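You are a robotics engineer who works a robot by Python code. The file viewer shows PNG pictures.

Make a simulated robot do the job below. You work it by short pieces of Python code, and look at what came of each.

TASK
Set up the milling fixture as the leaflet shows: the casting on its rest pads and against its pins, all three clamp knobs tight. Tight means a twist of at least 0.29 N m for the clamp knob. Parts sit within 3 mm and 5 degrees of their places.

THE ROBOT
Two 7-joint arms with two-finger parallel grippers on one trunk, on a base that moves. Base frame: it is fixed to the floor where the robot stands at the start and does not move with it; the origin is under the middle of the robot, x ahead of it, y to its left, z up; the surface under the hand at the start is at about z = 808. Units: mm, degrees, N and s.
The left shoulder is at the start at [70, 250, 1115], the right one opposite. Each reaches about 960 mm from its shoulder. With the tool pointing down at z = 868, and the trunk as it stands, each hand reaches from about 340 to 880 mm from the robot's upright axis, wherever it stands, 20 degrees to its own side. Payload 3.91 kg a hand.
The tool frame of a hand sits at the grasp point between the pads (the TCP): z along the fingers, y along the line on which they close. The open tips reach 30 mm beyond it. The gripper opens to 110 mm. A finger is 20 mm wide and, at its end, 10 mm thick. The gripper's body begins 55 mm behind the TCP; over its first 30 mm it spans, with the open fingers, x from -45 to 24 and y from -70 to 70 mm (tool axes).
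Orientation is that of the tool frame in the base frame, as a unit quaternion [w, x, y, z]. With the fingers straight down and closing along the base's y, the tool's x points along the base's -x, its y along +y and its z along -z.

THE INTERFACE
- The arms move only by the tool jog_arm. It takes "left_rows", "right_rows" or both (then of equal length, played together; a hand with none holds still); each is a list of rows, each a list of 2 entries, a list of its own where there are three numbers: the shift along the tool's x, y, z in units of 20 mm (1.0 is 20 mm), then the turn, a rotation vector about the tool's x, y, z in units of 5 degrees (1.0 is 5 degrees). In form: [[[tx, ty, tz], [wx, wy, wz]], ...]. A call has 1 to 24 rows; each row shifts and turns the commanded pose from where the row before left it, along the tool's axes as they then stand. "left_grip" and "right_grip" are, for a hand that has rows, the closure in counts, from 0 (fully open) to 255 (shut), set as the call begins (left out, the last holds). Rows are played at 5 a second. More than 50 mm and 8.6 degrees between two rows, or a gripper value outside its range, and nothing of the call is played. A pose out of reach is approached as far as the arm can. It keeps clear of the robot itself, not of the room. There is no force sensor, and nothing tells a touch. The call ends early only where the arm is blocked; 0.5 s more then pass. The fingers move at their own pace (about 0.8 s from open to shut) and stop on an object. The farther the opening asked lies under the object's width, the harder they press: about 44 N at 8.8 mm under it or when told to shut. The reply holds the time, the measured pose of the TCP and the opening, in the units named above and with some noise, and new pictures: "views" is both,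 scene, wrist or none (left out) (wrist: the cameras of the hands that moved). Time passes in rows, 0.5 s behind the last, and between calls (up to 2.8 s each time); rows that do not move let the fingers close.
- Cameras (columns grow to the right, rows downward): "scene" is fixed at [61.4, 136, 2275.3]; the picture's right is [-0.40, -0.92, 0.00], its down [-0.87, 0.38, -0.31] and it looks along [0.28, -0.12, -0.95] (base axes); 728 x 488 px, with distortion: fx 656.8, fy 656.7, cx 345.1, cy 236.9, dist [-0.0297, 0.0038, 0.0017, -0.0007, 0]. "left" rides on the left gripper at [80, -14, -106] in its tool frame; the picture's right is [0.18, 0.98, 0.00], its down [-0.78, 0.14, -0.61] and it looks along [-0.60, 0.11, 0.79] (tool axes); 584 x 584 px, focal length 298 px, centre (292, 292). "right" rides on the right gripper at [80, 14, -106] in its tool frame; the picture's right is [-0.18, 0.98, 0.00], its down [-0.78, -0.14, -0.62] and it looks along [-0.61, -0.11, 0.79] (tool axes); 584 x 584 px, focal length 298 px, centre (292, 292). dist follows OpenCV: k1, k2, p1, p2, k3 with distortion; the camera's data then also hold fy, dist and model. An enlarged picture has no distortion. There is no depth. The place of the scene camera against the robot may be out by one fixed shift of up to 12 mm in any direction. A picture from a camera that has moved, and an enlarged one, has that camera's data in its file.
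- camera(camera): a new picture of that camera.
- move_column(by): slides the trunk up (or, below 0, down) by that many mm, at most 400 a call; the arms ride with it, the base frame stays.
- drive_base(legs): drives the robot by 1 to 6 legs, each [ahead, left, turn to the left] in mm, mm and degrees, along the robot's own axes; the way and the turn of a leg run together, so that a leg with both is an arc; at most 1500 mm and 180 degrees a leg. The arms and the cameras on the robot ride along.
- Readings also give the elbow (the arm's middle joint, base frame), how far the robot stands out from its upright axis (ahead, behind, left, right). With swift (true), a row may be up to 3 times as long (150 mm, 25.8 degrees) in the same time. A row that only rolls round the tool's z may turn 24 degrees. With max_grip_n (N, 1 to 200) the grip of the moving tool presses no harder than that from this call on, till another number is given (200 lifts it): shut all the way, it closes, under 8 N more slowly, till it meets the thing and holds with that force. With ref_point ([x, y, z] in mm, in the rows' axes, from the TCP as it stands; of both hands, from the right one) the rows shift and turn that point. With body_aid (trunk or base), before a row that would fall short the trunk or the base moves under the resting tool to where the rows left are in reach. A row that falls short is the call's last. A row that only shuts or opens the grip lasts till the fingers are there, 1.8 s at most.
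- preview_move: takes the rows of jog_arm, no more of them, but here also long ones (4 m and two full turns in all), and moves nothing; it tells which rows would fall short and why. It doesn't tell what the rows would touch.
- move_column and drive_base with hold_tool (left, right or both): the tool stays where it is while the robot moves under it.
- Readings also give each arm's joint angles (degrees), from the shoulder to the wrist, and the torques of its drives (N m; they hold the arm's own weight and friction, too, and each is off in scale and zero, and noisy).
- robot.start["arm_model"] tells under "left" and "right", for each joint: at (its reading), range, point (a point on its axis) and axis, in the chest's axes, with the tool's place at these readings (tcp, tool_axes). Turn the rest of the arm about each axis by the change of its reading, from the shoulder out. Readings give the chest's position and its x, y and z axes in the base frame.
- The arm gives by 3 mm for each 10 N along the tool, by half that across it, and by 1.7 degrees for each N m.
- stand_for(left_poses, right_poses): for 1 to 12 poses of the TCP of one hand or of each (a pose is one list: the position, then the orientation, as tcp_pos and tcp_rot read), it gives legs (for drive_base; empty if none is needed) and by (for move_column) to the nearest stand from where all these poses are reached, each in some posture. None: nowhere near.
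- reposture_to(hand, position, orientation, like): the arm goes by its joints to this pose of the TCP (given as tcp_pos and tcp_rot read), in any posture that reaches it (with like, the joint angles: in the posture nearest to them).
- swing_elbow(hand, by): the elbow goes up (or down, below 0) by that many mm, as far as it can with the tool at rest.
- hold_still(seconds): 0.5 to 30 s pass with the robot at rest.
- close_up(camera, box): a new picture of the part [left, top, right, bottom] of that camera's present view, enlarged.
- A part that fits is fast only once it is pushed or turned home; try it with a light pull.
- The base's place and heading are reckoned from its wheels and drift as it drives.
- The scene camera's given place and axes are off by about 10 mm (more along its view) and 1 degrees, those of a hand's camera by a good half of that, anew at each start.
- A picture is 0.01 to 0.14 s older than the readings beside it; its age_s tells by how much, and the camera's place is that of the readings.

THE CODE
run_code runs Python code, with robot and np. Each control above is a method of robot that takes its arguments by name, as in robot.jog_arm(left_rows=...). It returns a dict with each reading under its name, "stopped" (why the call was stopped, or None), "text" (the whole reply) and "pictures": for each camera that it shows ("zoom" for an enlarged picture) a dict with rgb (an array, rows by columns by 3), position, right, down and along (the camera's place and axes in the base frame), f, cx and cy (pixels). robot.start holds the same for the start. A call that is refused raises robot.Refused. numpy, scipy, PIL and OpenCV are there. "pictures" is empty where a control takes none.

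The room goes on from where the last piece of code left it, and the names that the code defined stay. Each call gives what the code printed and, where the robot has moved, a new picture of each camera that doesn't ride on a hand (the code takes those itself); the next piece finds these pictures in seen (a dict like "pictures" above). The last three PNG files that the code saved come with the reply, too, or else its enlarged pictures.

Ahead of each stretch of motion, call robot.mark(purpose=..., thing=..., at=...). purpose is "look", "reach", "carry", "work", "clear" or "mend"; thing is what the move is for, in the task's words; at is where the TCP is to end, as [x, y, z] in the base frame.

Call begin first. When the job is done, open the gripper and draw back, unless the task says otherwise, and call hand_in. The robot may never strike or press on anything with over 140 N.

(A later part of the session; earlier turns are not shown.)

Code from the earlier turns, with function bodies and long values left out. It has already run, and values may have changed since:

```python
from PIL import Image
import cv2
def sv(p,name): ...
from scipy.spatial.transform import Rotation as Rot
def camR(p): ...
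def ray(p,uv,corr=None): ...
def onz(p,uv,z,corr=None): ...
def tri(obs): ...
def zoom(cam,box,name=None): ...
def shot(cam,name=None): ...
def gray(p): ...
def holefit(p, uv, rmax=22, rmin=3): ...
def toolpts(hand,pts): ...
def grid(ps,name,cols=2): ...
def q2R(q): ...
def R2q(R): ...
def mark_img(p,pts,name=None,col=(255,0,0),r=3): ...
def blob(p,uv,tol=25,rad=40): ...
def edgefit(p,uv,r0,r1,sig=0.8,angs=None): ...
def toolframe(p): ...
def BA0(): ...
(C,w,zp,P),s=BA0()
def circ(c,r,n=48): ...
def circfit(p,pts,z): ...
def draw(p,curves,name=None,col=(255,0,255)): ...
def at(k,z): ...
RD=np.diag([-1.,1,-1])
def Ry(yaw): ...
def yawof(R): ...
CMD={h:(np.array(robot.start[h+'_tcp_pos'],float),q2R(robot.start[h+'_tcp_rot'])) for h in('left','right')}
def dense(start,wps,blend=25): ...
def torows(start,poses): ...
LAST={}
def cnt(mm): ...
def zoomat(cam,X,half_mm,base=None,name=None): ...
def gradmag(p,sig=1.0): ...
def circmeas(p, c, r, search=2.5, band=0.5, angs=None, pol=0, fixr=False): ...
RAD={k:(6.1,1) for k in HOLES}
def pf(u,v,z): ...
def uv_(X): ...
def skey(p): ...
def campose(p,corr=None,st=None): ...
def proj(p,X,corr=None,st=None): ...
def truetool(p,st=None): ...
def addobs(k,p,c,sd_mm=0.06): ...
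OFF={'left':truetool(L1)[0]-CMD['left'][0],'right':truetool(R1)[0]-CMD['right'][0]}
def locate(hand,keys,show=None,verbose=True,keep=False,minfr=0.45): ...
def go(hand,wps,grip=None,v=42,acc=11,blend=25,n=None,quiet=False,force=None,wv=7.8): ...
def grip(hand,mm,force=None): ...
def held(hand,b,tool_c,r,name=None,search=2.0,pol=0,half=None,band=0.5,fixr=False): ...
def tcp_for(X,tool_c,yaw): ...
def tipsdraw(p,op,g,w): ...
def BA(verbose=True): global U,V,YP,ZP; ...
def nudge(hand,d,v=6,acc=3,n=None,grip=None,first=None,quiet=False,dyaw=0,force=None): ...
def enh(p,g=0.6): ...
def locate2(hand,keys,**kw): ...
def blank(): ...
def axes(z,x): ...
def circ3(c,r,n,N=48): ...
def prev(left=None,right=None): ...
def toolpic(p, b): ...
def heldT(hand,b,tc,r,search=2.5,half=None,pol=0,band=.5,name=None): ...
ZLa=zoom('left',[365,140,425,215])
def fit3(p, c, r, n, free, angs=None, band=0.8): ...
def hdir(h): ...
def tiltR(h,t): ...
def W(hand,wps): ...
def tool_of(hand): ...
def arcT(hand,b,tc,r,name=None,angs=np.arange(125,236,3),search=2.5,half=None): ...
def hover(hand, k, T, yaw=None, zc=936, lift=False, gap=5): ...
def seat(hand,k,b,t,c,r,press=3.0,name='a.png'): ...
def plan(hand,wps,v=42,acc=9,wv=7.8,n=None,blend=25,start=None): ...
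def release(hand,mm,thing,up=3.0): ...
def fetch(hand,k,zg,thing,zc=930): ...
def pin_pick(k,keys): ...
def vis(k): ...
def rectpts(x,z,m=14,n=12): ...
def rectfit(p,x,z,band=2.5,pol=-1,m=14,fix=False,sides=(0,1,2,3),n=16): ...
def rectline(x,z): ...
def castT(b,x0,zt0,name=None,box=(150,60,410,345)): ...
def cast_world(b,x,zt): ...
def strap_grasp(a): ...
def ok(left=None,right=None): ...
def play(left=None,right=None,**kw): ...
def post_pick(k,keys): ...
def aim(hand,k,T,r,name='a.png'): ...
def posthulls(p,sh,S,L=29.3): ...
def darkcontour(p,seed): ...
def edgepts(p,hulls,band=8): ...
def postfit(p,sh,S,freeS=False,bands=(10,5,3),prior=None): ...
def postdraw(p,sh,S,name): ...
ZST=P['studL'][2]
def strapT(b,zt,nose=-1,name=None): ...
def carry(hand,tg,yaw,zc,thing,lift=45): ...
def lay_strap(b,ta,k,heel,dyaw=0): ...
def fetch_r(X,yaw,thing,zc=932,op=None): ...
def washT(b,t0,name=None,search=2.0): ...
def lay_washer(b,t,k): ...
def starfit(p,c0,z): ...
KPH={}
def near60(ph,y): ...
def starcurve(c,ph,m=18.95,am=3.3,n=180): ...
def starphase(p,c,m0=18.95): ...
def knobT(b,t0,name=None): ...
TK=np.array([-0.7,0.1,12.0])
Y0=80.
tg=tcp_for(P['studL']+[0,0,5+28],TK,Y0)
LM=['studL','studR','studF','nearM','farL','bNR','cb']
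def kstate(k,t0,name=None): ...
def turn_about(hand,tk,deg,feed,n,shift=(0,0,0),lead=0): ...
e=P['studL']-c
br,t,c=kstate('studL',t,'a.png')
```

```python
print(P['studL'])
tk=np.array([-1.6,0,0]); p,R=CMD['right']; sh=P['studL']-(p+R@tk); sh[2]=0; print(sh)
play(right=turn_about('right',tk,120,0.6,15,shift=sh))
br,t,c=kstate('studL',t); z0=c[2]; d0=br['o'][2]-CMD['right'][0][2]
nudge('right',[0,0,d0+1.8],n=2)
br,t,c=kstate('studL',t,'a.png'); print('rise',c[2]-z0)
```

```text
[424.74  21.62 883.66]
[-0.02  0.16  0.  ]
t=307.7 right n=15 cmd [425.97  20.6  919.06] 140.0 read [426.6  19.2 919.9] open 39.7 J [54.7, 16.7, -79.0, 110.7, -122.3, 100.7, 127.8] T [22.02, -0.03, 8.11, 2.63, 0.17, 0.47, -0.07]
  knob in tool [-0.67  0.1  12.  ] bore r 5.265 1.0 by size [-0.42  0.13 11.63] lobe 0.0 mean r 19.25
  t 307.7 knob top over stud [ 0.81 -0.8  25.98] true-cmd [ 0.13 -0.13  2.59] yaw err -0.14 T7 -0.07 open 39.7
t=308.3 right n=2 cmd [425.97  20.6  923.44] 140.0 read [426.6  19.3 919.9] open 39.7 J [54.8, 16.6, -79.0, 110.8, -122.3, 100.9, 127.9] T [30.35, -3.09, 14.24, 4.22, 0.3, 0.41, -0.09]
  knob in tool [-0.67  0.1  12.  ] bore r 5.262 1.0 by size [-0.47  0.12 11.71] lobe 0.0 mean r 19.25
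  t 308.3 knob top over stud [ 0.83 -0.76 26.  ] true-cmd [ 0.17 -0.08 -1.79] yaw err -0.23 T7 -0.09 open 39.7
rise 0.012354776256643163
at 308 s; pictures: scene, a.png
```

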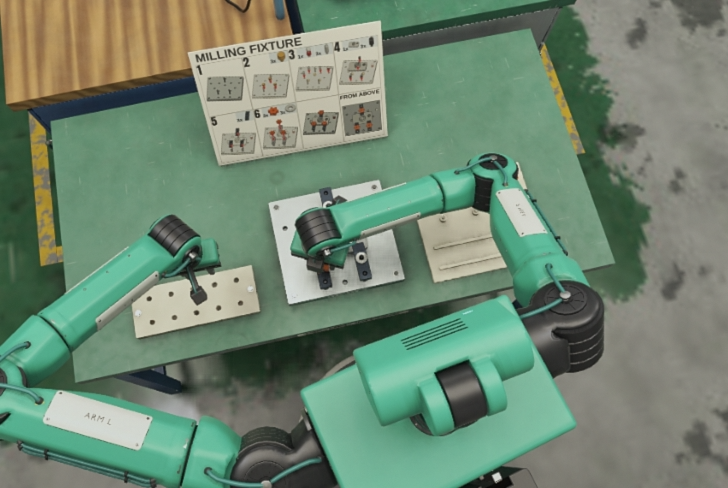

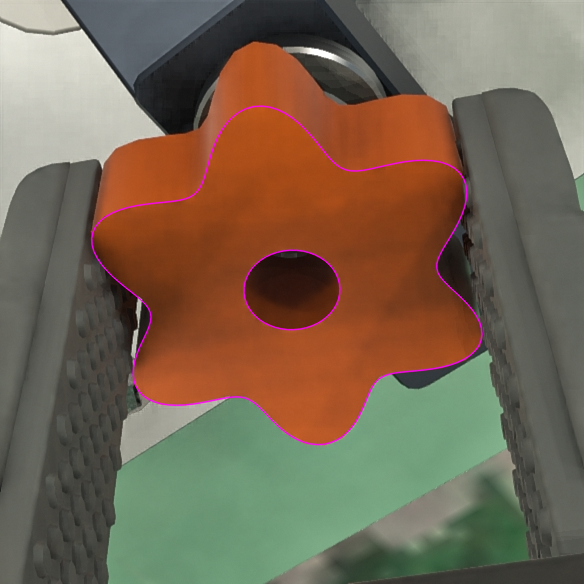

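```python
def rollposes(start,deg,mx=23.5):
    p,R=start; n=1
    while True:
        w=np.minimum(np.minimum((np.arange(n)+1)*12.,(n-np.arange(n))*10.),mx)
        if w.sum()>=abs(deg): break
        n+=1
    a=np.cumsum(w)/w.sum()*deg
    return [(p,R@Rot.from_euler('z',x,degrees=True).as_matrix()) for x in a]
def torows(start,poses):
    p,R=start; rows=[]
    for q,Q in poses:
        t_=R.T@(q-p)/20; w_=np.degrees(Rot.from_matrix(R.T@Q).as_rotvec())/5
        t_[np.abs(t_)<1e-7]=0; w_[np.abs(w_)<1e-7]=0
        rows.append([[float(x) for x in t_],[float(x) for x in w_]]); p,R=q,Q
    return rows
def kmeas(k,zguess,name=None,show=None):
    b=locate('right',[x for x in LM if x!=k],show,verbose=False); X=np.r_[P[k][:2],zguess]
    z=zoomat('right',X,32,b); c,r_,sd,fr=circmeas(z,X,5.3,search=3,band=.4)
    o,d=ray(z,proj(z,c)); s_=((P[k][:2]-o[:2])@d[:2])/(d[:2]@d[:2]); K=o+d*s_
    r_=r_*np.linalg.norm(K-o)/np.linalg.norm(c-o); ph,m=starphase(z,K,19.4)
    rel=(ph-yawof(b['Rt'])+30)%60-30; ye=(yawof(b['Rt'])-yawof(CMD['right'][1])+180)%360-180
    print(f"  t={LAST['t']} top over stud {K[2]-ZST:.2f} miss {np.linalg.norm(K[:2]-P[k][:2]):.2f} r {r_:.3f} m {m:.2f} lobe {ph:.1f} rel {rel:.1f} | tcp-axis",b['o'][:2]-P[k][:2],'tool z',round(b['o'][2]-K[2],2),'true-cmd',b['o']-CMD['right'][0],f"yawerr {ye:.2f} j7 {LAST['right_joint angles'][6]} T7 {LAST['right_joint torques'][6]} open {LAST['right_opening']}")
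    if name: draw(z,[starcurve(K,ph,m),circ(K,r_)],name)
    return b,K[2],ph,rel
br,kz,ph,rel=kmeas('studL',c[2]-1.5)
def rewind(k,kz,deg=300,off=np.array([0.1,0,0.3])):
    p,R=CMD['right']; q=np.r_[P[k][:2],kz+13.0]-off
    return play(right=[(p,R),(p,R),(q,R)]+rollposes((q,R),-deg),right_grip=cnt(53),quiet=True)
def stroke(deg=300,rel=0,shift=(0,0,-0.5),ask=36):
    p,R=CMD['right']; q=p+np.array(shift,float); Q=Rot.from_euler('z',rel,degrees=True).as_matrix()@R
    return play(right=[(q,Q),(q,Q)]+rollposes((q,Q),deg),right_grip=cnt(ask),quiet=True)
rewind('studL',kz); br,kz,ph,rel=kmeas('studL',kz,'a.png','b.png')
```

```text
t=308.3 top over stud 24.36 miss 0.13 r 5.330 m 19.50 lobe 19.5 rel -0.3 | tcp-axis [ 1.41 -1.11] tool z 13.66 true-cmd [ 0.18 -0.08 -1.77] yawerr -0.23 j7 127.9 T7 -0.09 open 39.7
  t=312.4 top over stud 24.16 miss 0.02 r 5.324 m 19.50 lobe 20.0 rel 0.0 | tcp-axis [-0.06 -0.04] tool z 14.09 true-cmd [ 0.04 -0.04  1.19] yawerr -0.00 j7 -160.0 T7 -0.11 open 52.5
at 312 s; pictures: scene, b.png, a.png
```

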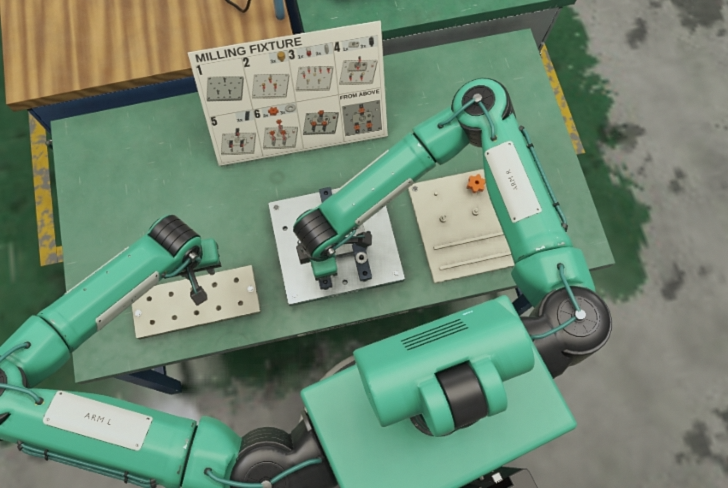

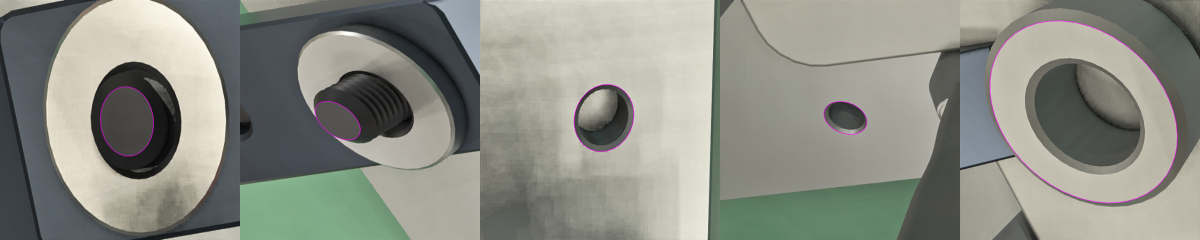

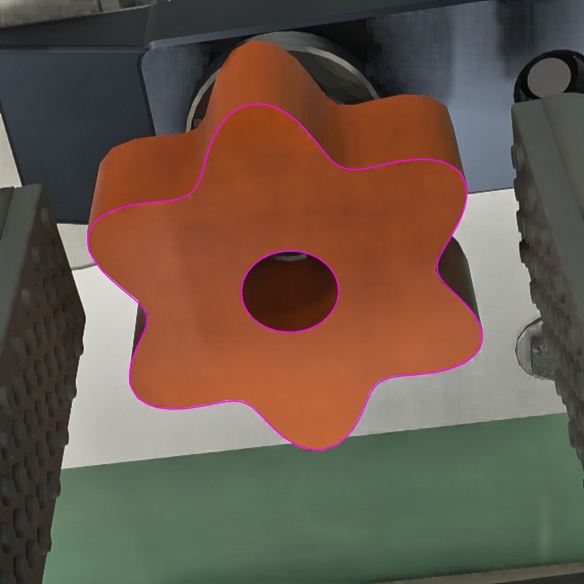

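```python
stroke(300,rel,shift=(0,0,0)); br,kz,ph,rel=kmeas('studL',kz-1)
rewind('studL',kz); br,kz,ph,rel=kmeas('studL',kz,'a.png')
```

```text
t=316.3 top over stud 23.14 miss 0.08 r 5.324 m 19.50 lobe 19.5 rel -0.3 | tcp-axis [ 0.3  -0.04] tool z 14.33 true-cmd [ 0.4  -0.04  0.4 ] yawerr -0.15 j7 128.2 T7 -0.07 open 40.2
  t=320.4 top over stud 23.03 miss 0.01 r 5.324 m 19.50 lobe 19.5 rel -0.6 | tcp-axis [-0.26  0.75] tool z 13.4 true-cmd [-0.16  0.75  0.6 ] yawerr 0.13 j7 -160.0 T7 -0.02 open 53.2
at 320 s; pictures: scene, a.png
```

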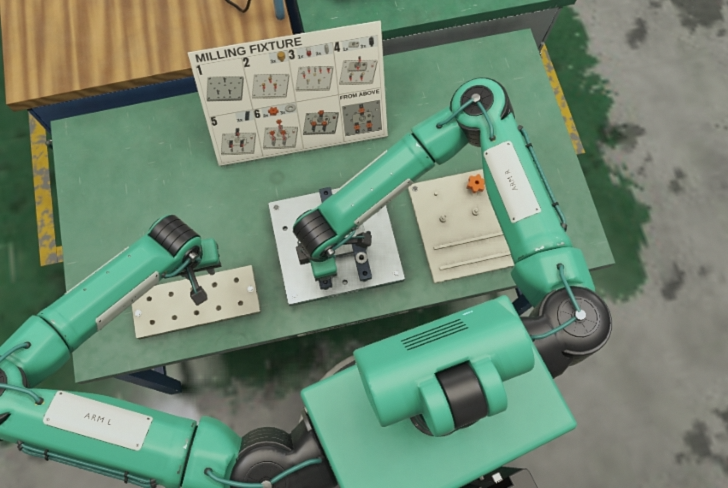

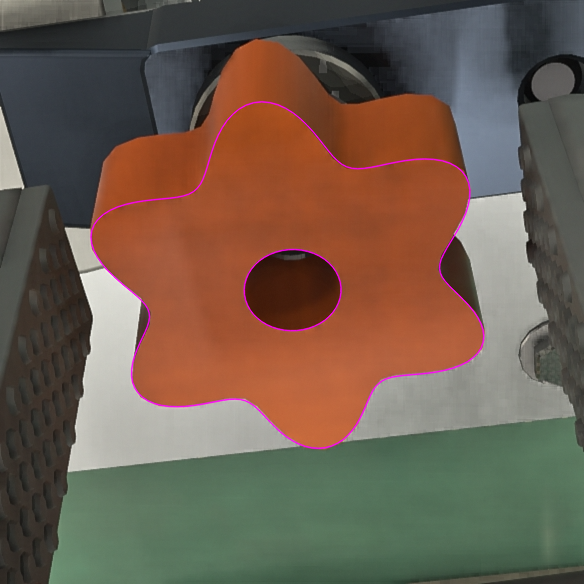

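```python
cs=[circ(at('k1',809.4),10),circ(at('k1',821.5),10),starcurve(at('k1',837.5),KPH['k1'],19.5),starcurve(at('k1',821.5),KPH['k1'],19.5),circ(at('w1',809.4),13),circ(at('w1',813.4),12.5)]
im=draw(ZLa,cs); Image.fromarray(cv2.resize(im,(1168,1168),interpolation=cv2.INTER_CUBIC)).save('a.png')
zf=zoomat('right',P['studF']+[0,0,-10],24,br); zr=zoomat('right',P['studR']+[0,0,-10],24,br)
for k,z in(('studF',zf),('studR',zr)):
    for zz in(-11,-10,-9):
        c,r_,sd,fr=circmeas(z,P[k]+[0,0,zz],12.5,search=2,band=.25); print(k,zz,c-P[k],round(r_,3),round(fr,2))
```

```text
studF -11 [  1.48   0.77 -11.  ] 12.598 0.85
studF -10 [  0.56   0.72 -10.  ] 12.52 0.85
studF -9 [-0.37  0.67 -9.  ] 12.442 0.85
studR -11 [ -0.61  -0.06 -11.  ] 12.607 0.89
studR -10 [ -0.66  -0.02 -10.  ] 12.532 0.89
studR -9 [-0.7   0.04 -9.  ] 12.452 0.89
at 320 s; pictures: a.png
```

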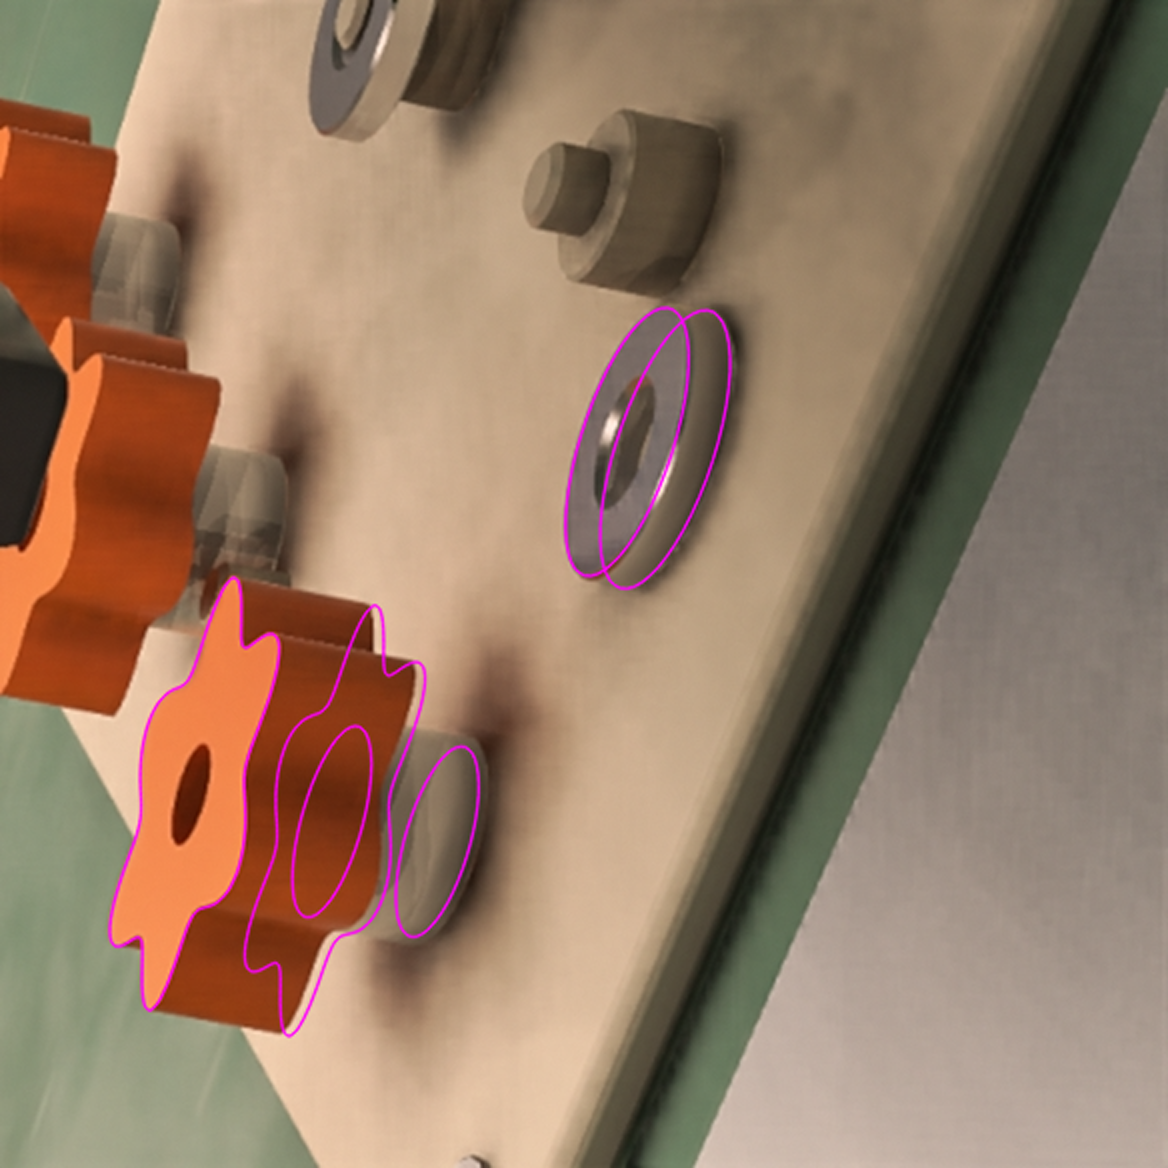

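```python
while kz-ZST>20.2:
    stroke(300,rel,shift=(0,0,0)); br,kz,ph,rel=kmeas('studL',kz-1.2)
    if abs(rel)>3: break
    rewind('studL',kz); br,kz,ph,rel=kmeas('studL',kz,'a.png')
```

```text
t=323.9 top over stud 21.88 miss 0.09 r 5.326 m 19.40 lobe 19.5 rel 0.1 | tcp-axis [-0.32  0.52] tool z 13.65 true-cmd [-0.22  0.52 -0.31] yawerr 0.05 j7 128.7 T7 0.0 open 40.8
  t=327.9 top over stud 21.80 miss 0.02 r 5.324 m 19.50 lobe 19.5 rel -0.1 | tcp-axis [-0.28  0.21] tool z 13.91 true-cmd [-0.18  0.21  1.13] yawerr 0.24 j7 -159.3 T7 -0.09 open 52.6
  t=331.6 top over stud 20.62 miss 0.13 r 5.328 m 19.50 lobe 19.5 rel 0.5 | tcp-axis [ 0.47 -0.15] tool z 14.3 true-cmd [ 0.57 -0.15  0.34] yawerr -0.27 j7 129.2 T7 -0.16 open 40.3
  t=335.7 top over stud 20.59 miss 0.05 r 5.323 m 19.40 lobe 19.5 rel 0.2 | tcp-axis [-0.45  0.42] tool z 14.04 true-cmd [-0.35  0.42  1.31] yawerr 0.04 j7 -159.0 T7 -0.05 open 53.1
  t=339.3 top over stud 19.39 miss 0.14 r 5.336 m 19.50 lobe 27.5 rel 6.5 | tcp-axis [-1.8   1.58] tool z 14.24 true-cmd [-1.7   1.58  0.31] yawerr 1.52 j7 127.9 T7 0.83 open 41.9
at 339 s; pictures: scene, a.png
```

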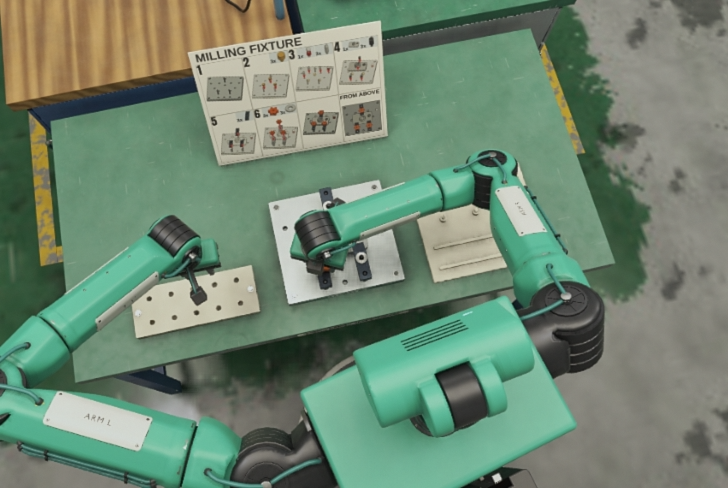

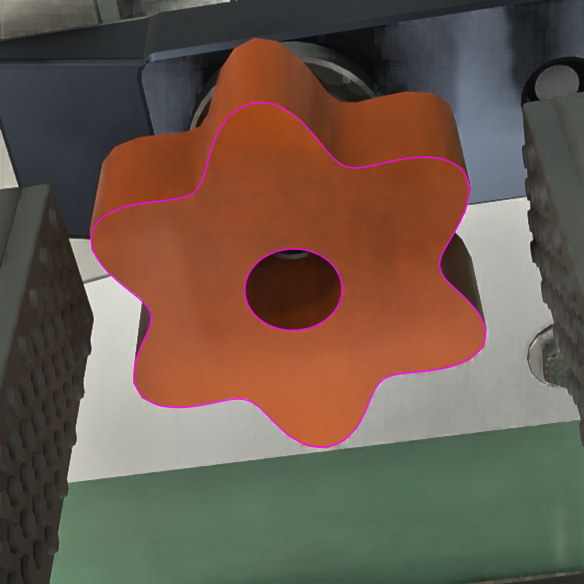

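```python
z=zoomat('right',P['studL']+[0,0,0],32,br); grid([enh(z,.7),draw(z,[circ(P['studL']+[0,0,-9.7],11),circ(P['studL']+[0,0,-9.7],12.5)])],'a.png'); shot('right','b.png')
```

```text
at 339 s; pictures: a.png, b.png
```

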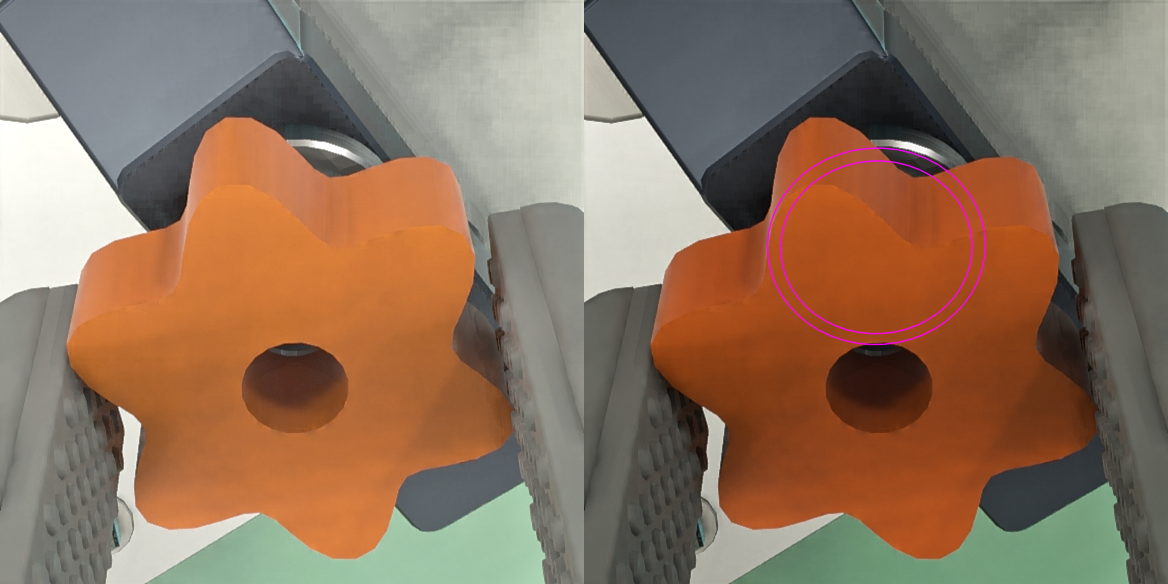

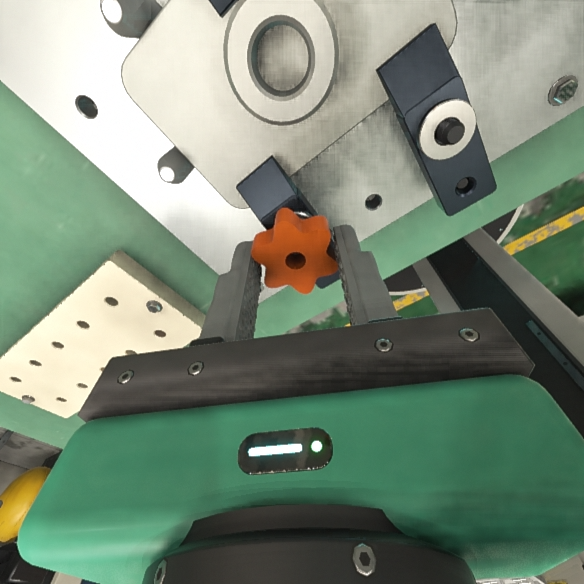

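```python
def to_knob(k,yaw0,yaw1):
    p=CMD['right'][0]+OFF['right']; X=at(k,851.0); d=yaw1-yaw0
    robot.mark(purpose='reach',thing='clamp knob',at=[float(x) for x in np.round(X)])
    w=W('right',[(np.r_[p[:2],950],yaw0+d*.1,18),(np.r_[X[:2],935],yaw0+d*.85,30),(X,yaw1,0,25)]); ps=plan('right',w,acc=12,wv=8.3); print(len(ps))
    if len(ps)>24: ps=plan('right',w,acc=12,wv=8.3,n=24)
    rw=np.array(torows(CMD['right'],ps)); print(np.linalg.norm(rw[:,0],axis=1).max()*20,np.linalg.norm(rw[:,1],axis=1).max()*5)
    return play(right=ps)
release('right',56,'clamp knob',up=0.0)
br,kz,ph,rel=kmeas('studL',kz); KL=(kz,ph)
OFF['right']=np.array([-0.6,-0.3,0.6]); print(yawof(CMD['right'][1]))
YK=near60(KPH['k2'],-100); to_knob('k2',yawof(CMD['right'][1])-360,YK)
def knobT(b,t0,name=None):
    t0=np.array(t0,float); z=zoomat('right',b['o']+b['Rt']@t0,32,b); q=toolpic(z,b)
    cc,r_,sd,fr=circmeas(q,RD@t0,5.33,search=3,band=.4); ph,m=starphase(q,cc,19.45); t=RD@cc; cam=RD@q['position']; t2=cam+(t-cam)*5.327/r_
    print('  knob in tool',t,'bore r',round(r_,3),round(fr,2),'by size',t2,'lobe',round(ph,1),'mean r',round(m,2))
    if name: draw(q,[starcurve(cc,ph,m),circ(cc,r_)],name)
    return t,t2,ph
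br=tool_of('right'); t,t2,ph=knobT(br,br['Rt'].T@(P['k2']-br['o']),'a.png')
zoomat('scene',P['studL'],40,name='b.png')
```

```text
t=340.0 right n=1 cmd [424.64  21.62 916.98] 139.5 read [425.2  20.4 917.5] open 56.1 J [56.1, 16.7, -81.0, 110.5, -121.3, 99.2, 129.2] T [24.91, -0.98, 11.01, 2.4, 0.01, 0.15, 0.06]
  t=340.0 top over stud 19.36 miss 0.14 r 5.337 m 19.50 lobe 27.5 rel 8.2 | tcp-axis [-0.32  0.03] tool z 15.29 true-cmd [-0.22  0.03  1.33] yawerr -0.11 j7 129.2 T7 0.06 open 56.1
139.45659595520655
19
38.494192909138064 8.205098601568174
t=344.8 right n=19 cmd [ 467.59 -398.17  850.4 ] -100.5 read [ 466.6 -396.1  850.8] open 56.1 J [58.6, 69.4, -89.0, 109.1, -111.1, 67.1, -35.4] T [18.71, 7.18, 12.08, 1.39, -0.05, 0.13, -0.07]
  knob in tool [ 0.    0.83 12.39] bore r 5.26 1.0 by size [-1.08  0.68 14.01] lobe 0.0 mean r 19.15
at 345 s; pictures: scene, a.png, b.png
```

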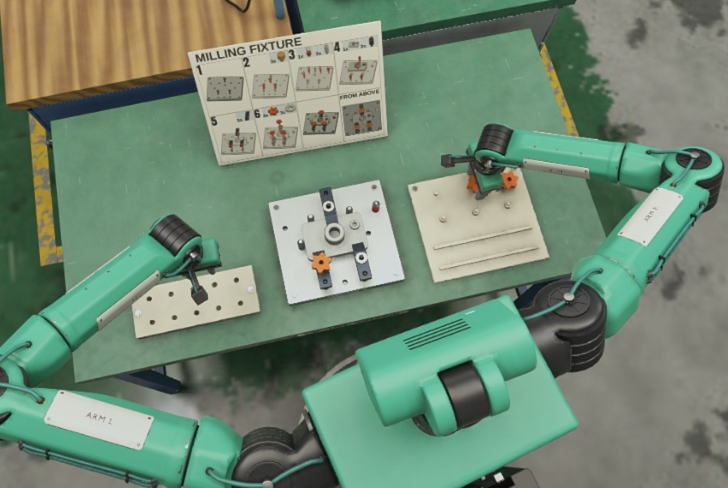

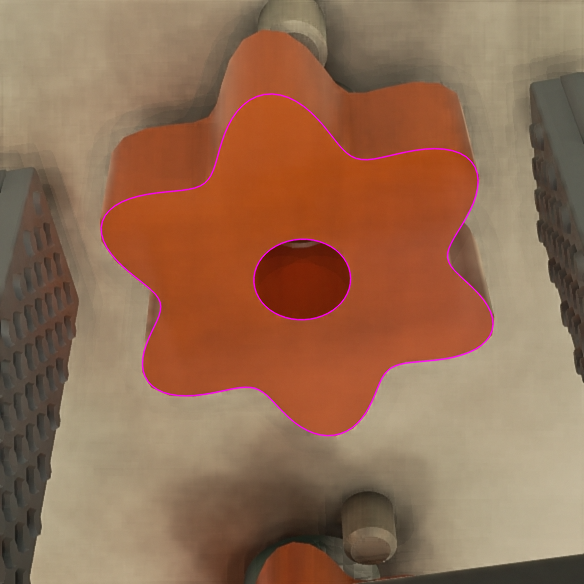

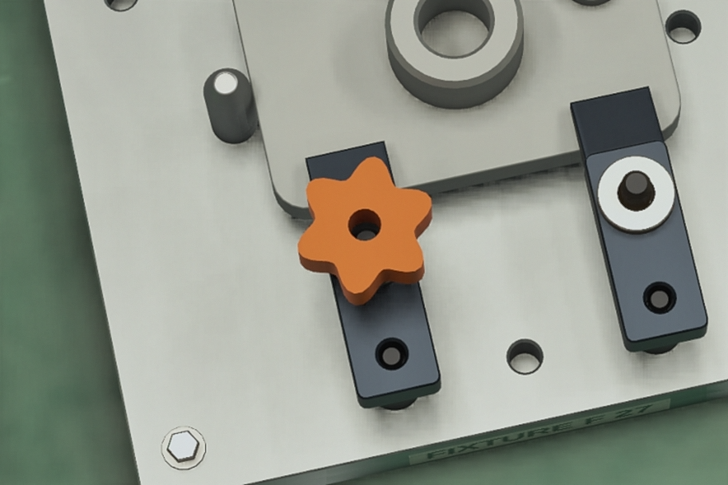

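```python
def knob_over(k,yaw0,Y0,t2):
    play(right=[(CMD['right'][0]+CMD['right'][1]@np.array([t2[0]*.7,t2[1]*.7,0]),CMD['right'][1])],right_grip=255,max_grip_n=200)
    b=tool_of('right'); t,TK,ph=knobT(b,[0,0,t2[2]])
    if not 38<LAST['right_opening']<42: return None
    OFF['right']=np.array([-0.2,-0.4,0.3]); tg=tcp_for(P[k]+[0,0,4+28],TK,Y0); p=CMD['right'][0]+OFF['right']; d=Y0-yaw0
    robot.mark(purpose='carry',thing='clamp knob',at=[float(x) for x in np.round(tg)])
    ps=plan('right',W('right',[(p+[0,0,18],None,0,10),(np.r_[p[:2],952],yaw0+d*.28,0,16)]),acc=7); play(right=ps)
    if LAST['right_opening']<38: return None
    ps=plan('right',W('right',[(np.r_[tg[:2],950],Y0,18,36),(tg,Y0,0,16)]),acc=9); play(right=ps)
    print([l for l in LAST['text'].split('\n') if 'allow' in l])
    if LAST['right_opening']<38: return None
    b=locate('right',[x for x in LM if x!=k],'b.png'); t,t2,ph=knobT(b,TK,'a.png'); c=b['o']+b['Rt']@t2; print(c-P[k]); return b,t2,c
LM=['studR','studF','nearM','farL','bNR','cb']
res=knob_over('studF',YK,62.,t2); shot('right','c.png')
```

```text
t=345.8 right n=1 cmd [ 467.92 -399.01  850.4 ] -100.5 read [ 467.4 -399.7  851.5] open 40.4 J [58.6, 69.5, -88.9, 108.8, -110.7, 67.2, -35.9] T [18.1, 6.37, 12.14, 1.84, 0.01, 0.08, -0.04]
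  knob in tool [-0.52  0.05 14.01] bore r 5.319 1.0 by size [-0.65  0.04 14.2 ] lobe 0.0 mean r 19.45
t=349.9 right n=19 cmd [ 467.92 -399.01  951.7 ] -55.0 read [ 467.2 -399.7  954.8] open 40.4 J [70.0, 74.5, -87.5, 116.4, -102.6, 77.6, -81.7] T [17.29, 4.72, 12.39, 0.91, 0.02, 0.11, -0.06]
t=355.4 right n=23 cmd [545.93 -50.82 929.55] 62.0 read [546.2 -51.7 930.1] open 40.4 J [75.6, 25.0, -94.4, 98.4, -104.7, 81.8, -167.0] T [30.86, 0.79, 13.05, 1.57, -0.12, -0.01, -0.05]
["right joints allow a turn about the tool's z of: [360.0, 0.0]"]
  loc right ['studR', 'nearM', 'cb'] rms 0.11 st [ 0.97 -1.59  0.76 -0.02  0.15 -0.28] 
   true [547.01 -52.83 930.7 ] yaw 61.72 tilt [-0.35 -0.19] true-cmd [ 1.08 -2.01  1.15]
  knob in tool [-0.65  0.02 14.2 ] bore r 5.319 1.0 by size [-0.79  0.01 14.4 ] lobe 0.0 mean r 19.45
[ 1.29 -1.55 32.64]
at 355 s; pictures: scene, b.png, a.png, c.png
```

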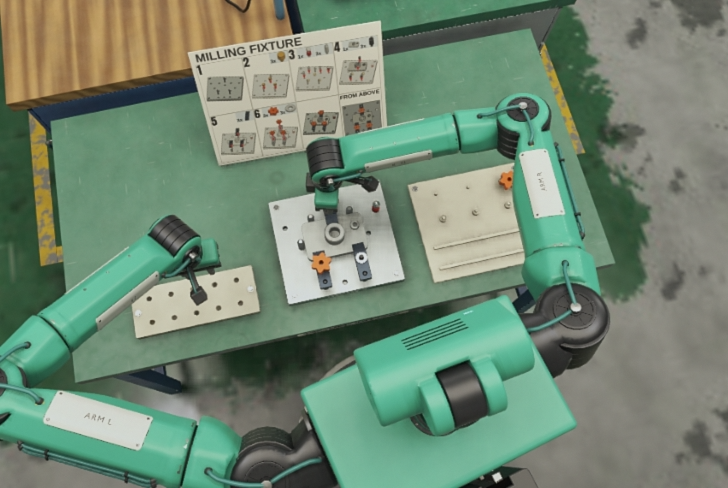

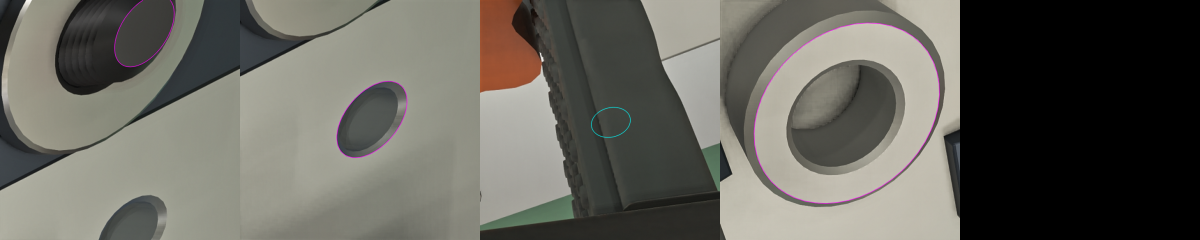

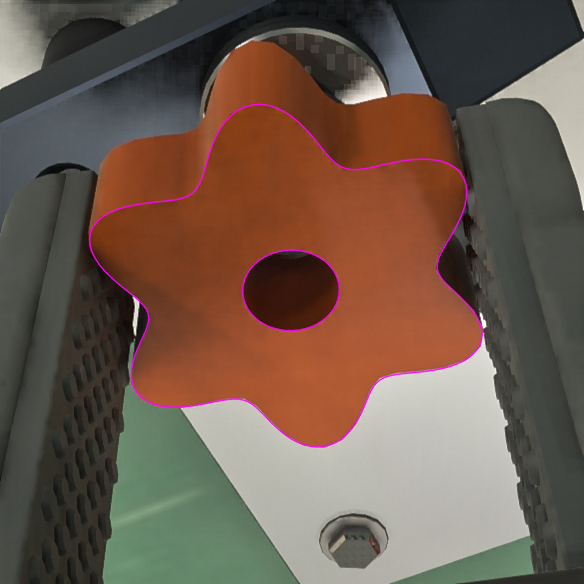

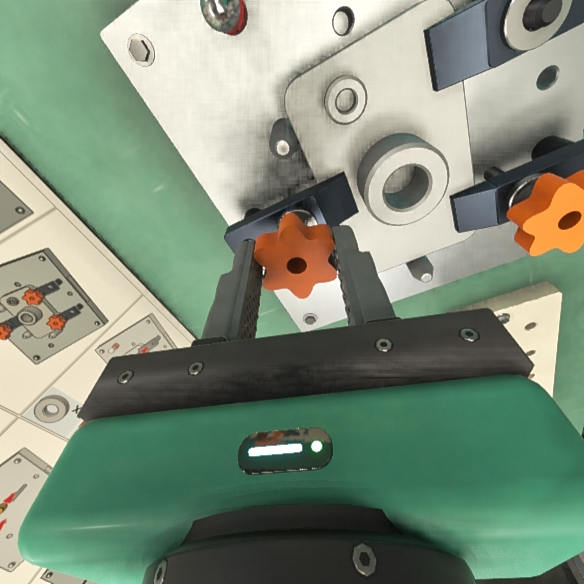

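```python
import inspect
print({k:np.round(v,1).tolist() for k,v in P.items()})
print(RAD)
print(CMD['right'],OFF['right'])
r=robot.camera(camera='right')
from PIL import Image
Image.fromarray(r['pictures']['right']['rgb']).resize((1168,1168),Image.LANCZOS).save('r.png')
print(r['text'])
```

```text
{'bLl': [511.7, 435.3, 820.5], 'bLr': [457.1, 185.3, 822.1], 'ball': [510.1, -153.2, 825.5], 'ballc': [435.8, 218.3, 854.4], 'farL': [555.8, 57.6, 825.5], 'heelF': [580.2, -58.0, 825.5], 'heelL': [390.6, 29.0, 825.5], 'heelR': [371.5, -58.9, 825.5], 'hs2': [522.1, 353.4, 849.6], 'hs3': [468.0, 365.1, 849.6], 'ht1': [501.8, 256.3, 856.1], 'ht3': [468.2, 364.9, 860.1], 'k1': [489.2, -304.2, 837.5], 'k2': [467.0, -398.5, 837.5], 'k3': [442.1, -472.3, 837.5], 'nearM': [381.1, -14.9, 825.5], 'pad1': [446.8, 267.2, 836.4], 'pad2': [457.4, 315.9, 836.5], 'pad3': [478.5, 413.5, 836.4], 'padF': [512.8, -43.5, 825.5], 'padL': [458.9, 14.2, 825.5], 'padR': [439.9, -73.6, 825.5], 'pin1': [490.1, 206.6, 864.5], 'pin2': [511.3, 304.1, 864.5], 'pinL': [542.4, -3.9, 825.5], 'pinR': [523.4, -91.7, 825.5], 'sideL': [497.2, 40.3, 825.5], 'sideR': [464.0, -113.2, 825.5], 'w1': [447.2, -275.1, 813.4], 'w2': [408.7, -368.5, 823.5], 'w3': [390.8, -422.2, 813.4], 'studL': [424.7, 21.6, 883.7], 'studR': [405.7, -66.3, 883.7], 'studF': [546.0, -50.6, 883.7], 'hs1': [501.4, 255.5, 849.6], 'pin3': [532.6, 401.9, 864.5], 'boss': [716.4, -385.8, 843.3], 'sboss': [768.0, -389.6, 824.6], 'flip': [461.0, 244.5, 836.4], 'th1': [446.8, 267.4, 820.4], 'th2': [457.4, 316.1, 820.4], 'th3': [478.6, 413.6, 820.4], 'tL': [458.9, 14.2, 841.5], 'tR': [439.9, -73.6, 841.5], 'tF': [512.8, -43.5, 841.5], 's1a': [344.9, -281.0, 830.6], 's1b': [310.9, -273.4, 830.6], 's2a': [323.1, -343.4, 830.6], 's2b': [288.7, -338.0, 830.6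], 's3a': [333.6, -425.2, 830.6], 's3b': [324.6, -459.4, 830.6], 'w1_': [447.2, -275.2, 813.5], 'k1_': [489.2, -304.1, 837.4], 'bNL': [399.5, 101.7, 826.7], 'bNR': [350.4, -128.8, 826.7], 'bFL': [610.3, 56.2, 826.7], 'bFR': [560.5, -174.0, 826.7], 'cb': [482.1, -35.8, 882.5], 'peg1': [425.9, -290.1, 824.4], 'peg3': [392.0, -445.6, 824.4]}
{'heelF': (6.2, 1), 'farL': (6.2, 1), 'pinL': (6.2, 1), 'pinR': (6.2, 1), 'ball': (6.2, 1), 'padF': (6.2, 1), 'sideL': (6.2, 1), 'sideR': (6.2, 1), 'padL': (6.2, 1), 'padR': (6.2, 1), 'heelL': (6.2, 1), 'nearM': (6.2, 1), 'heelR': (6.2, 1), 'pad1': (10.0, 0), 'pad2': (10.0, 0), 'pad3': (10.0, 0), 'pin1': (3.65, -1), 'pin2': (3.65, -1), 'pin3': (3.65, -1), 'hs1': (8.7, 0), 'hs2': (8.7, 0), 'hs3': (8.7, 0), 'bLr': (7.1, 0), 'bLl': (7.1, 0), 'flip': (10.0, 0), 'th1': (6.5, 0), 'th2': (6.5, 0), 'th3': (6.5, 0), 'tL': (10.0, 0), 'tR': (10.0, 0), 'tF': (10.0, 0), 'boss': (21, -1), 's1a': (6.5, 0), 's1b': (5.5, 0), 's2a': (6.5, 0), 's2b': (5.5, 0), 's3a': (6.5, 0), 's3b': (5.5, 0), 'studL': (3.45, -1), 'studR': (3.45, -1), 'studF': (3.45, -1), 'bNL': (7.15, 0), 'bNR': (7.15, 0), 'bFL': (7.15, 0), 'bFR': (7.15, 0), 'cb': (20.95, 0), 'w1': (12.1, 0), 'w2': (12.1, 0), 'w3': (12.1, 0)}
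(array([545.93, -50.82, 929.55]), array([[-0.47, -0.88,  0.  ],
       [-0.88,  0.47,  0.  ],
       [-0.  ,  0.  , -1.  ]])) [-0.2 -0.4  0.3]
taken
at 355 s; pictures: r.png
```

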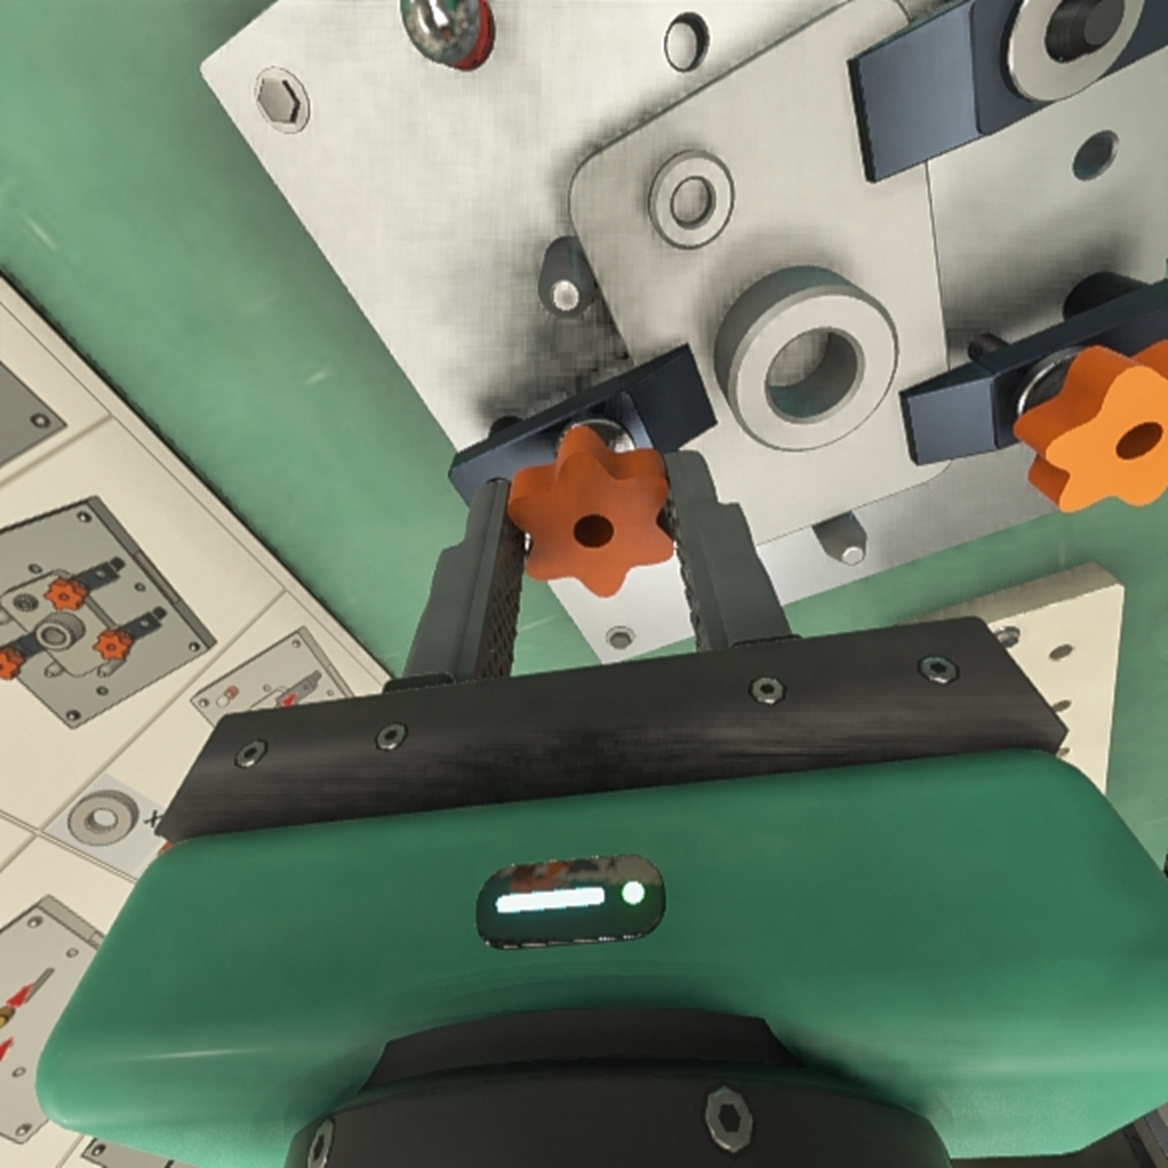

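```python
for k,h in [('tpinL','pinL'),('tpinR','pinR'),('tsideL','sideL')]:
    P[k]=np.r_[P[h][:2],869.5]; RAD[k]=(3.65,-1)
# pin heights: tray pin top 864.5 with tray top 820.4 -> on the plate
print(864.5-820.4+ZP)
b=locate('right',['studR','nearM','sideR','bFR','bFL','tpinR','tsideL','cb'],'b.png')
t,t2,ph=knobT(b,res[1],'a.png'); c=b['o']+b['Rt']@t2; print(c-P['studF'])
b=locate('right',['studR','nearM','sideR','bFR','bFL'],None)
t,t2,ph=knobT(b,res[1]); c=b['o']+b['Rt']@t2; print(c-P['studF'])
for k in ['tpinR','tsideL','cb']:
    z=zoomat('right',P[k],RAD[k][0]+7,b); cc,r_,sd,fr=circmeas(z,P[k],RAD[k][0],pol=RAD[k][1],search=3); print(k,cc-P[k],r_,fr)
```

```text
869.5980708997823
  loc right ['studR', 'nearM', 'sideR', 'bFR', 'tpinR', 'tsideL', 'cb'] rms 0.23 st [ 0.61 -0.54 -0.81 -0.02  0.25 -0.1 ] 
   true [546.65 -51.78 929.13] yaw 61.9 tilt [-0.46 -0.18] true-cmd [ 0.72 -0.97 -0.42]
  knob in tool [-0.8   0.01 14.4 ] bore r 5.323 1.0 by size [-0.87  0.   14.51] lobe 0.0 mean r 19.45
[ 0.94 -0.43 30.96]
  loc right ['studR', 'nearM', 'sideR', 'bFR'] rms 0.13 st [ 0.11 -0.53 -0.25  0.04  0.02 -0.08] 
   true [546.15 -51.77 929.69] yaw 61.92 tilt [-0.22 -0.12] true-cmd [ 0.22 -0.95  0.14]
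  knob in tool [-0.8   0.01 14.4 ] bore r 5.323 1.0 by size [-0.86  0.01 14.49] lobe 0.0 mean r 19.45
[ 0.49 -0.41 31.54]
tpinR [ 0.32 -0.01  0.  ] 3.7345331802323085 0.6805555555555556
tsideL [-0.43  0.64  0.  ] 3.7486245582910076 0.5138888888888888
cb [-0.78  0.48  0.  ] 20.936485194827043 1.0
at 355 s; pictures: b.png, a.png
```

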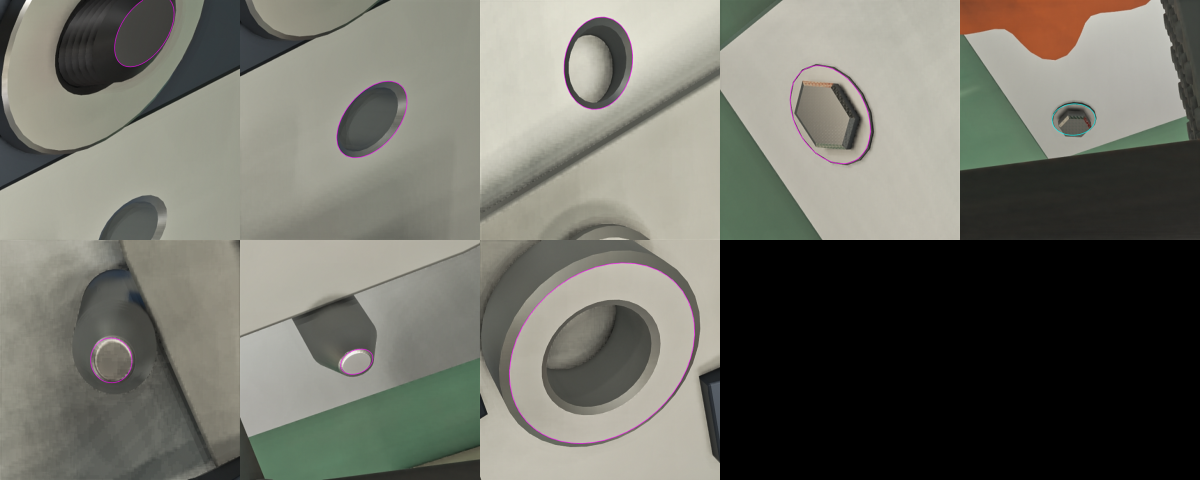

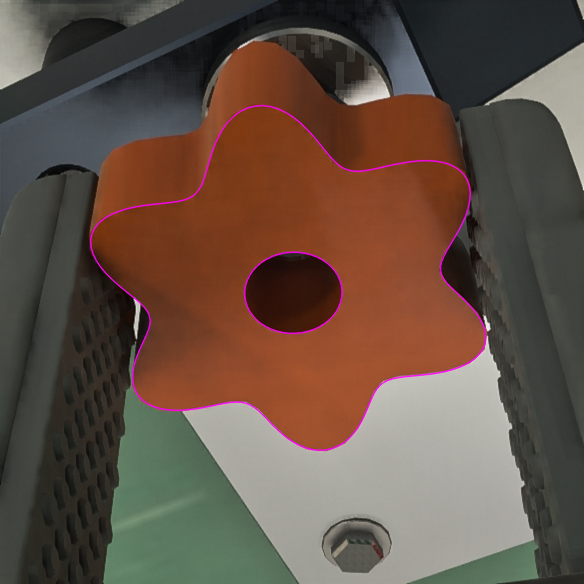

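```python
LM=['studR','nearM','sideR','bFR','farL','bNR','bNL','bFL']
TK2=t2.copy()
tg=CMD['right'][0]+OFF['right']+np.array([-0.55,0.4,-9.5])
robot.mark(purpose='carry',thing='clamp knob',at=[float(x) for x in np.round(tg)])
r=nudge('right',[-0.55,0.4,-9.5],first=[-0.55,0.4,-2],v=3,acc=2)
b,t,c=kstate('studF',TK2,'a.png')
print(LAST['right_joint torques'])
```

```text
t=356.6 right n=5 cmd [545.38 -50.42 920.05] 62.0 read [545.7 -51.7 924.2] open 40.4 J [75.0, 24.7, -94.7, 97.9, -105.2, 81.3, -167.0] T [27.98, 0.05, 10.9, 1.65, 0.32, -0.18, -0.03]
  knob in tool [-0.73  0.02 14.49] bore r 5.332 1.0 by size [-0.65  0.03 14.38] lobe 0.0 mean r 19.45
  t 356.6 knob top over stud [-0.16  0.32 24.66] true-cmd [ 0.2  -0.52  2.75] yaw err -0.14 T7 -0.03 open 40.4
[27.98, 0.05, 10.9, 1.65, 0.32, -0.18, -0.03]
at 357 s; pictures: scene, a.png
```

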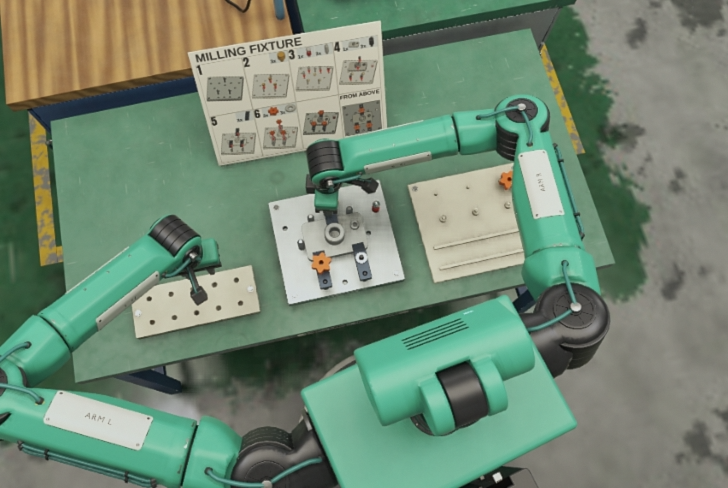

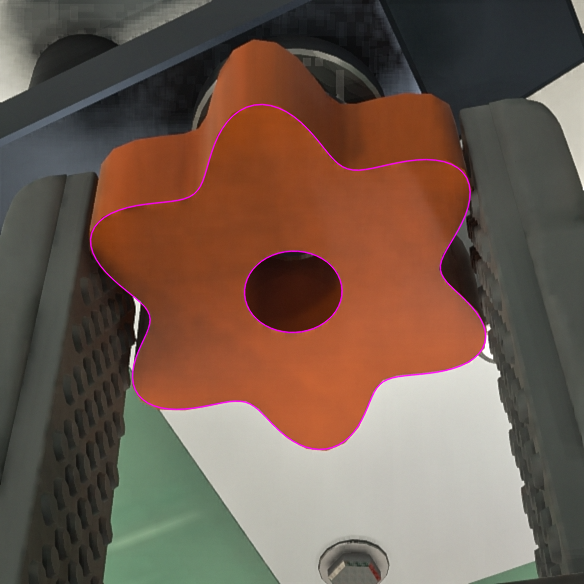

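```python
robot.mark(purpose='work',thing='clamp knob',at=[float(x) for x in np.round(CMD['right'][0])])
r=play(right=turn_about('right',t,180,0.6,22,shift=[0.1,-0.1,0.6],lead=1))
b,t,c=kstate('studF',t)
r=play(right=turn_about('right',t,120,0.5,15))
b,t,c=kstate('studF',t,'a.png')
b=locate('right',LM,'b.png')
```

```text
t=361.6 right n=23 cmd [546.13 -49.22 920.05] -118.0 read [547.2 -50.7 922. ] open 40.4 J [61.2, 23.7, -77.1, 97.9, -116.2, 93.7, 8.3] T [25.92, -0.05, 10.78, 3.62, 0.59, 0.02, -0.08]
  knob in tool [-0.77  0.01 14.49] bore r 5.33 1.0 by size [-0.72  0.02 14.42] lobe 0.0 mean r 19.45
  t 361.6 knob top over stud [ 2.02 -0.63 26.11] true-cmd [ 2.19 -1.39  4.21] yaw err 0.88 T7 -0.08 open 40.4
t=364.9 right n=15 cmd [546.19 -50.55 919.55] 122.0 read [546.6 -50.9 922.6] open 40.4 J [52.1, 20.8, -65.1, 97.7, -124.6, 102.1, 123.2] T [27.81, -1.87, 10.69, 3.37, 0.15, -0.57, -0.09]
  knob in tool [-0.77  0.   14.49] bore r 5.332 1.0 by size [-0.69  0.02 14.37] lobe 0.0 mean r 19.45
  t 364.9 knob top over stud [-0.58  0.48 23.68] true-cmd [-0.37 -0.21  2.28] yaw err 0.14 T7 -0.09 open 40.4
  loc right ['studR', 'nearM', 'sideR', 'bFL'] rms 0.11 st [ 0.4   0.29 -0.44  0.03 -0.02  0.25] 
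   true [545.84 -50.71 921.92] yaw 122.15 tilt [ 0.09 -0.2 ] true-cmd [-0.36 -0.16  2.36]
at 365 s; pictures: scene, a.png, b.png
```

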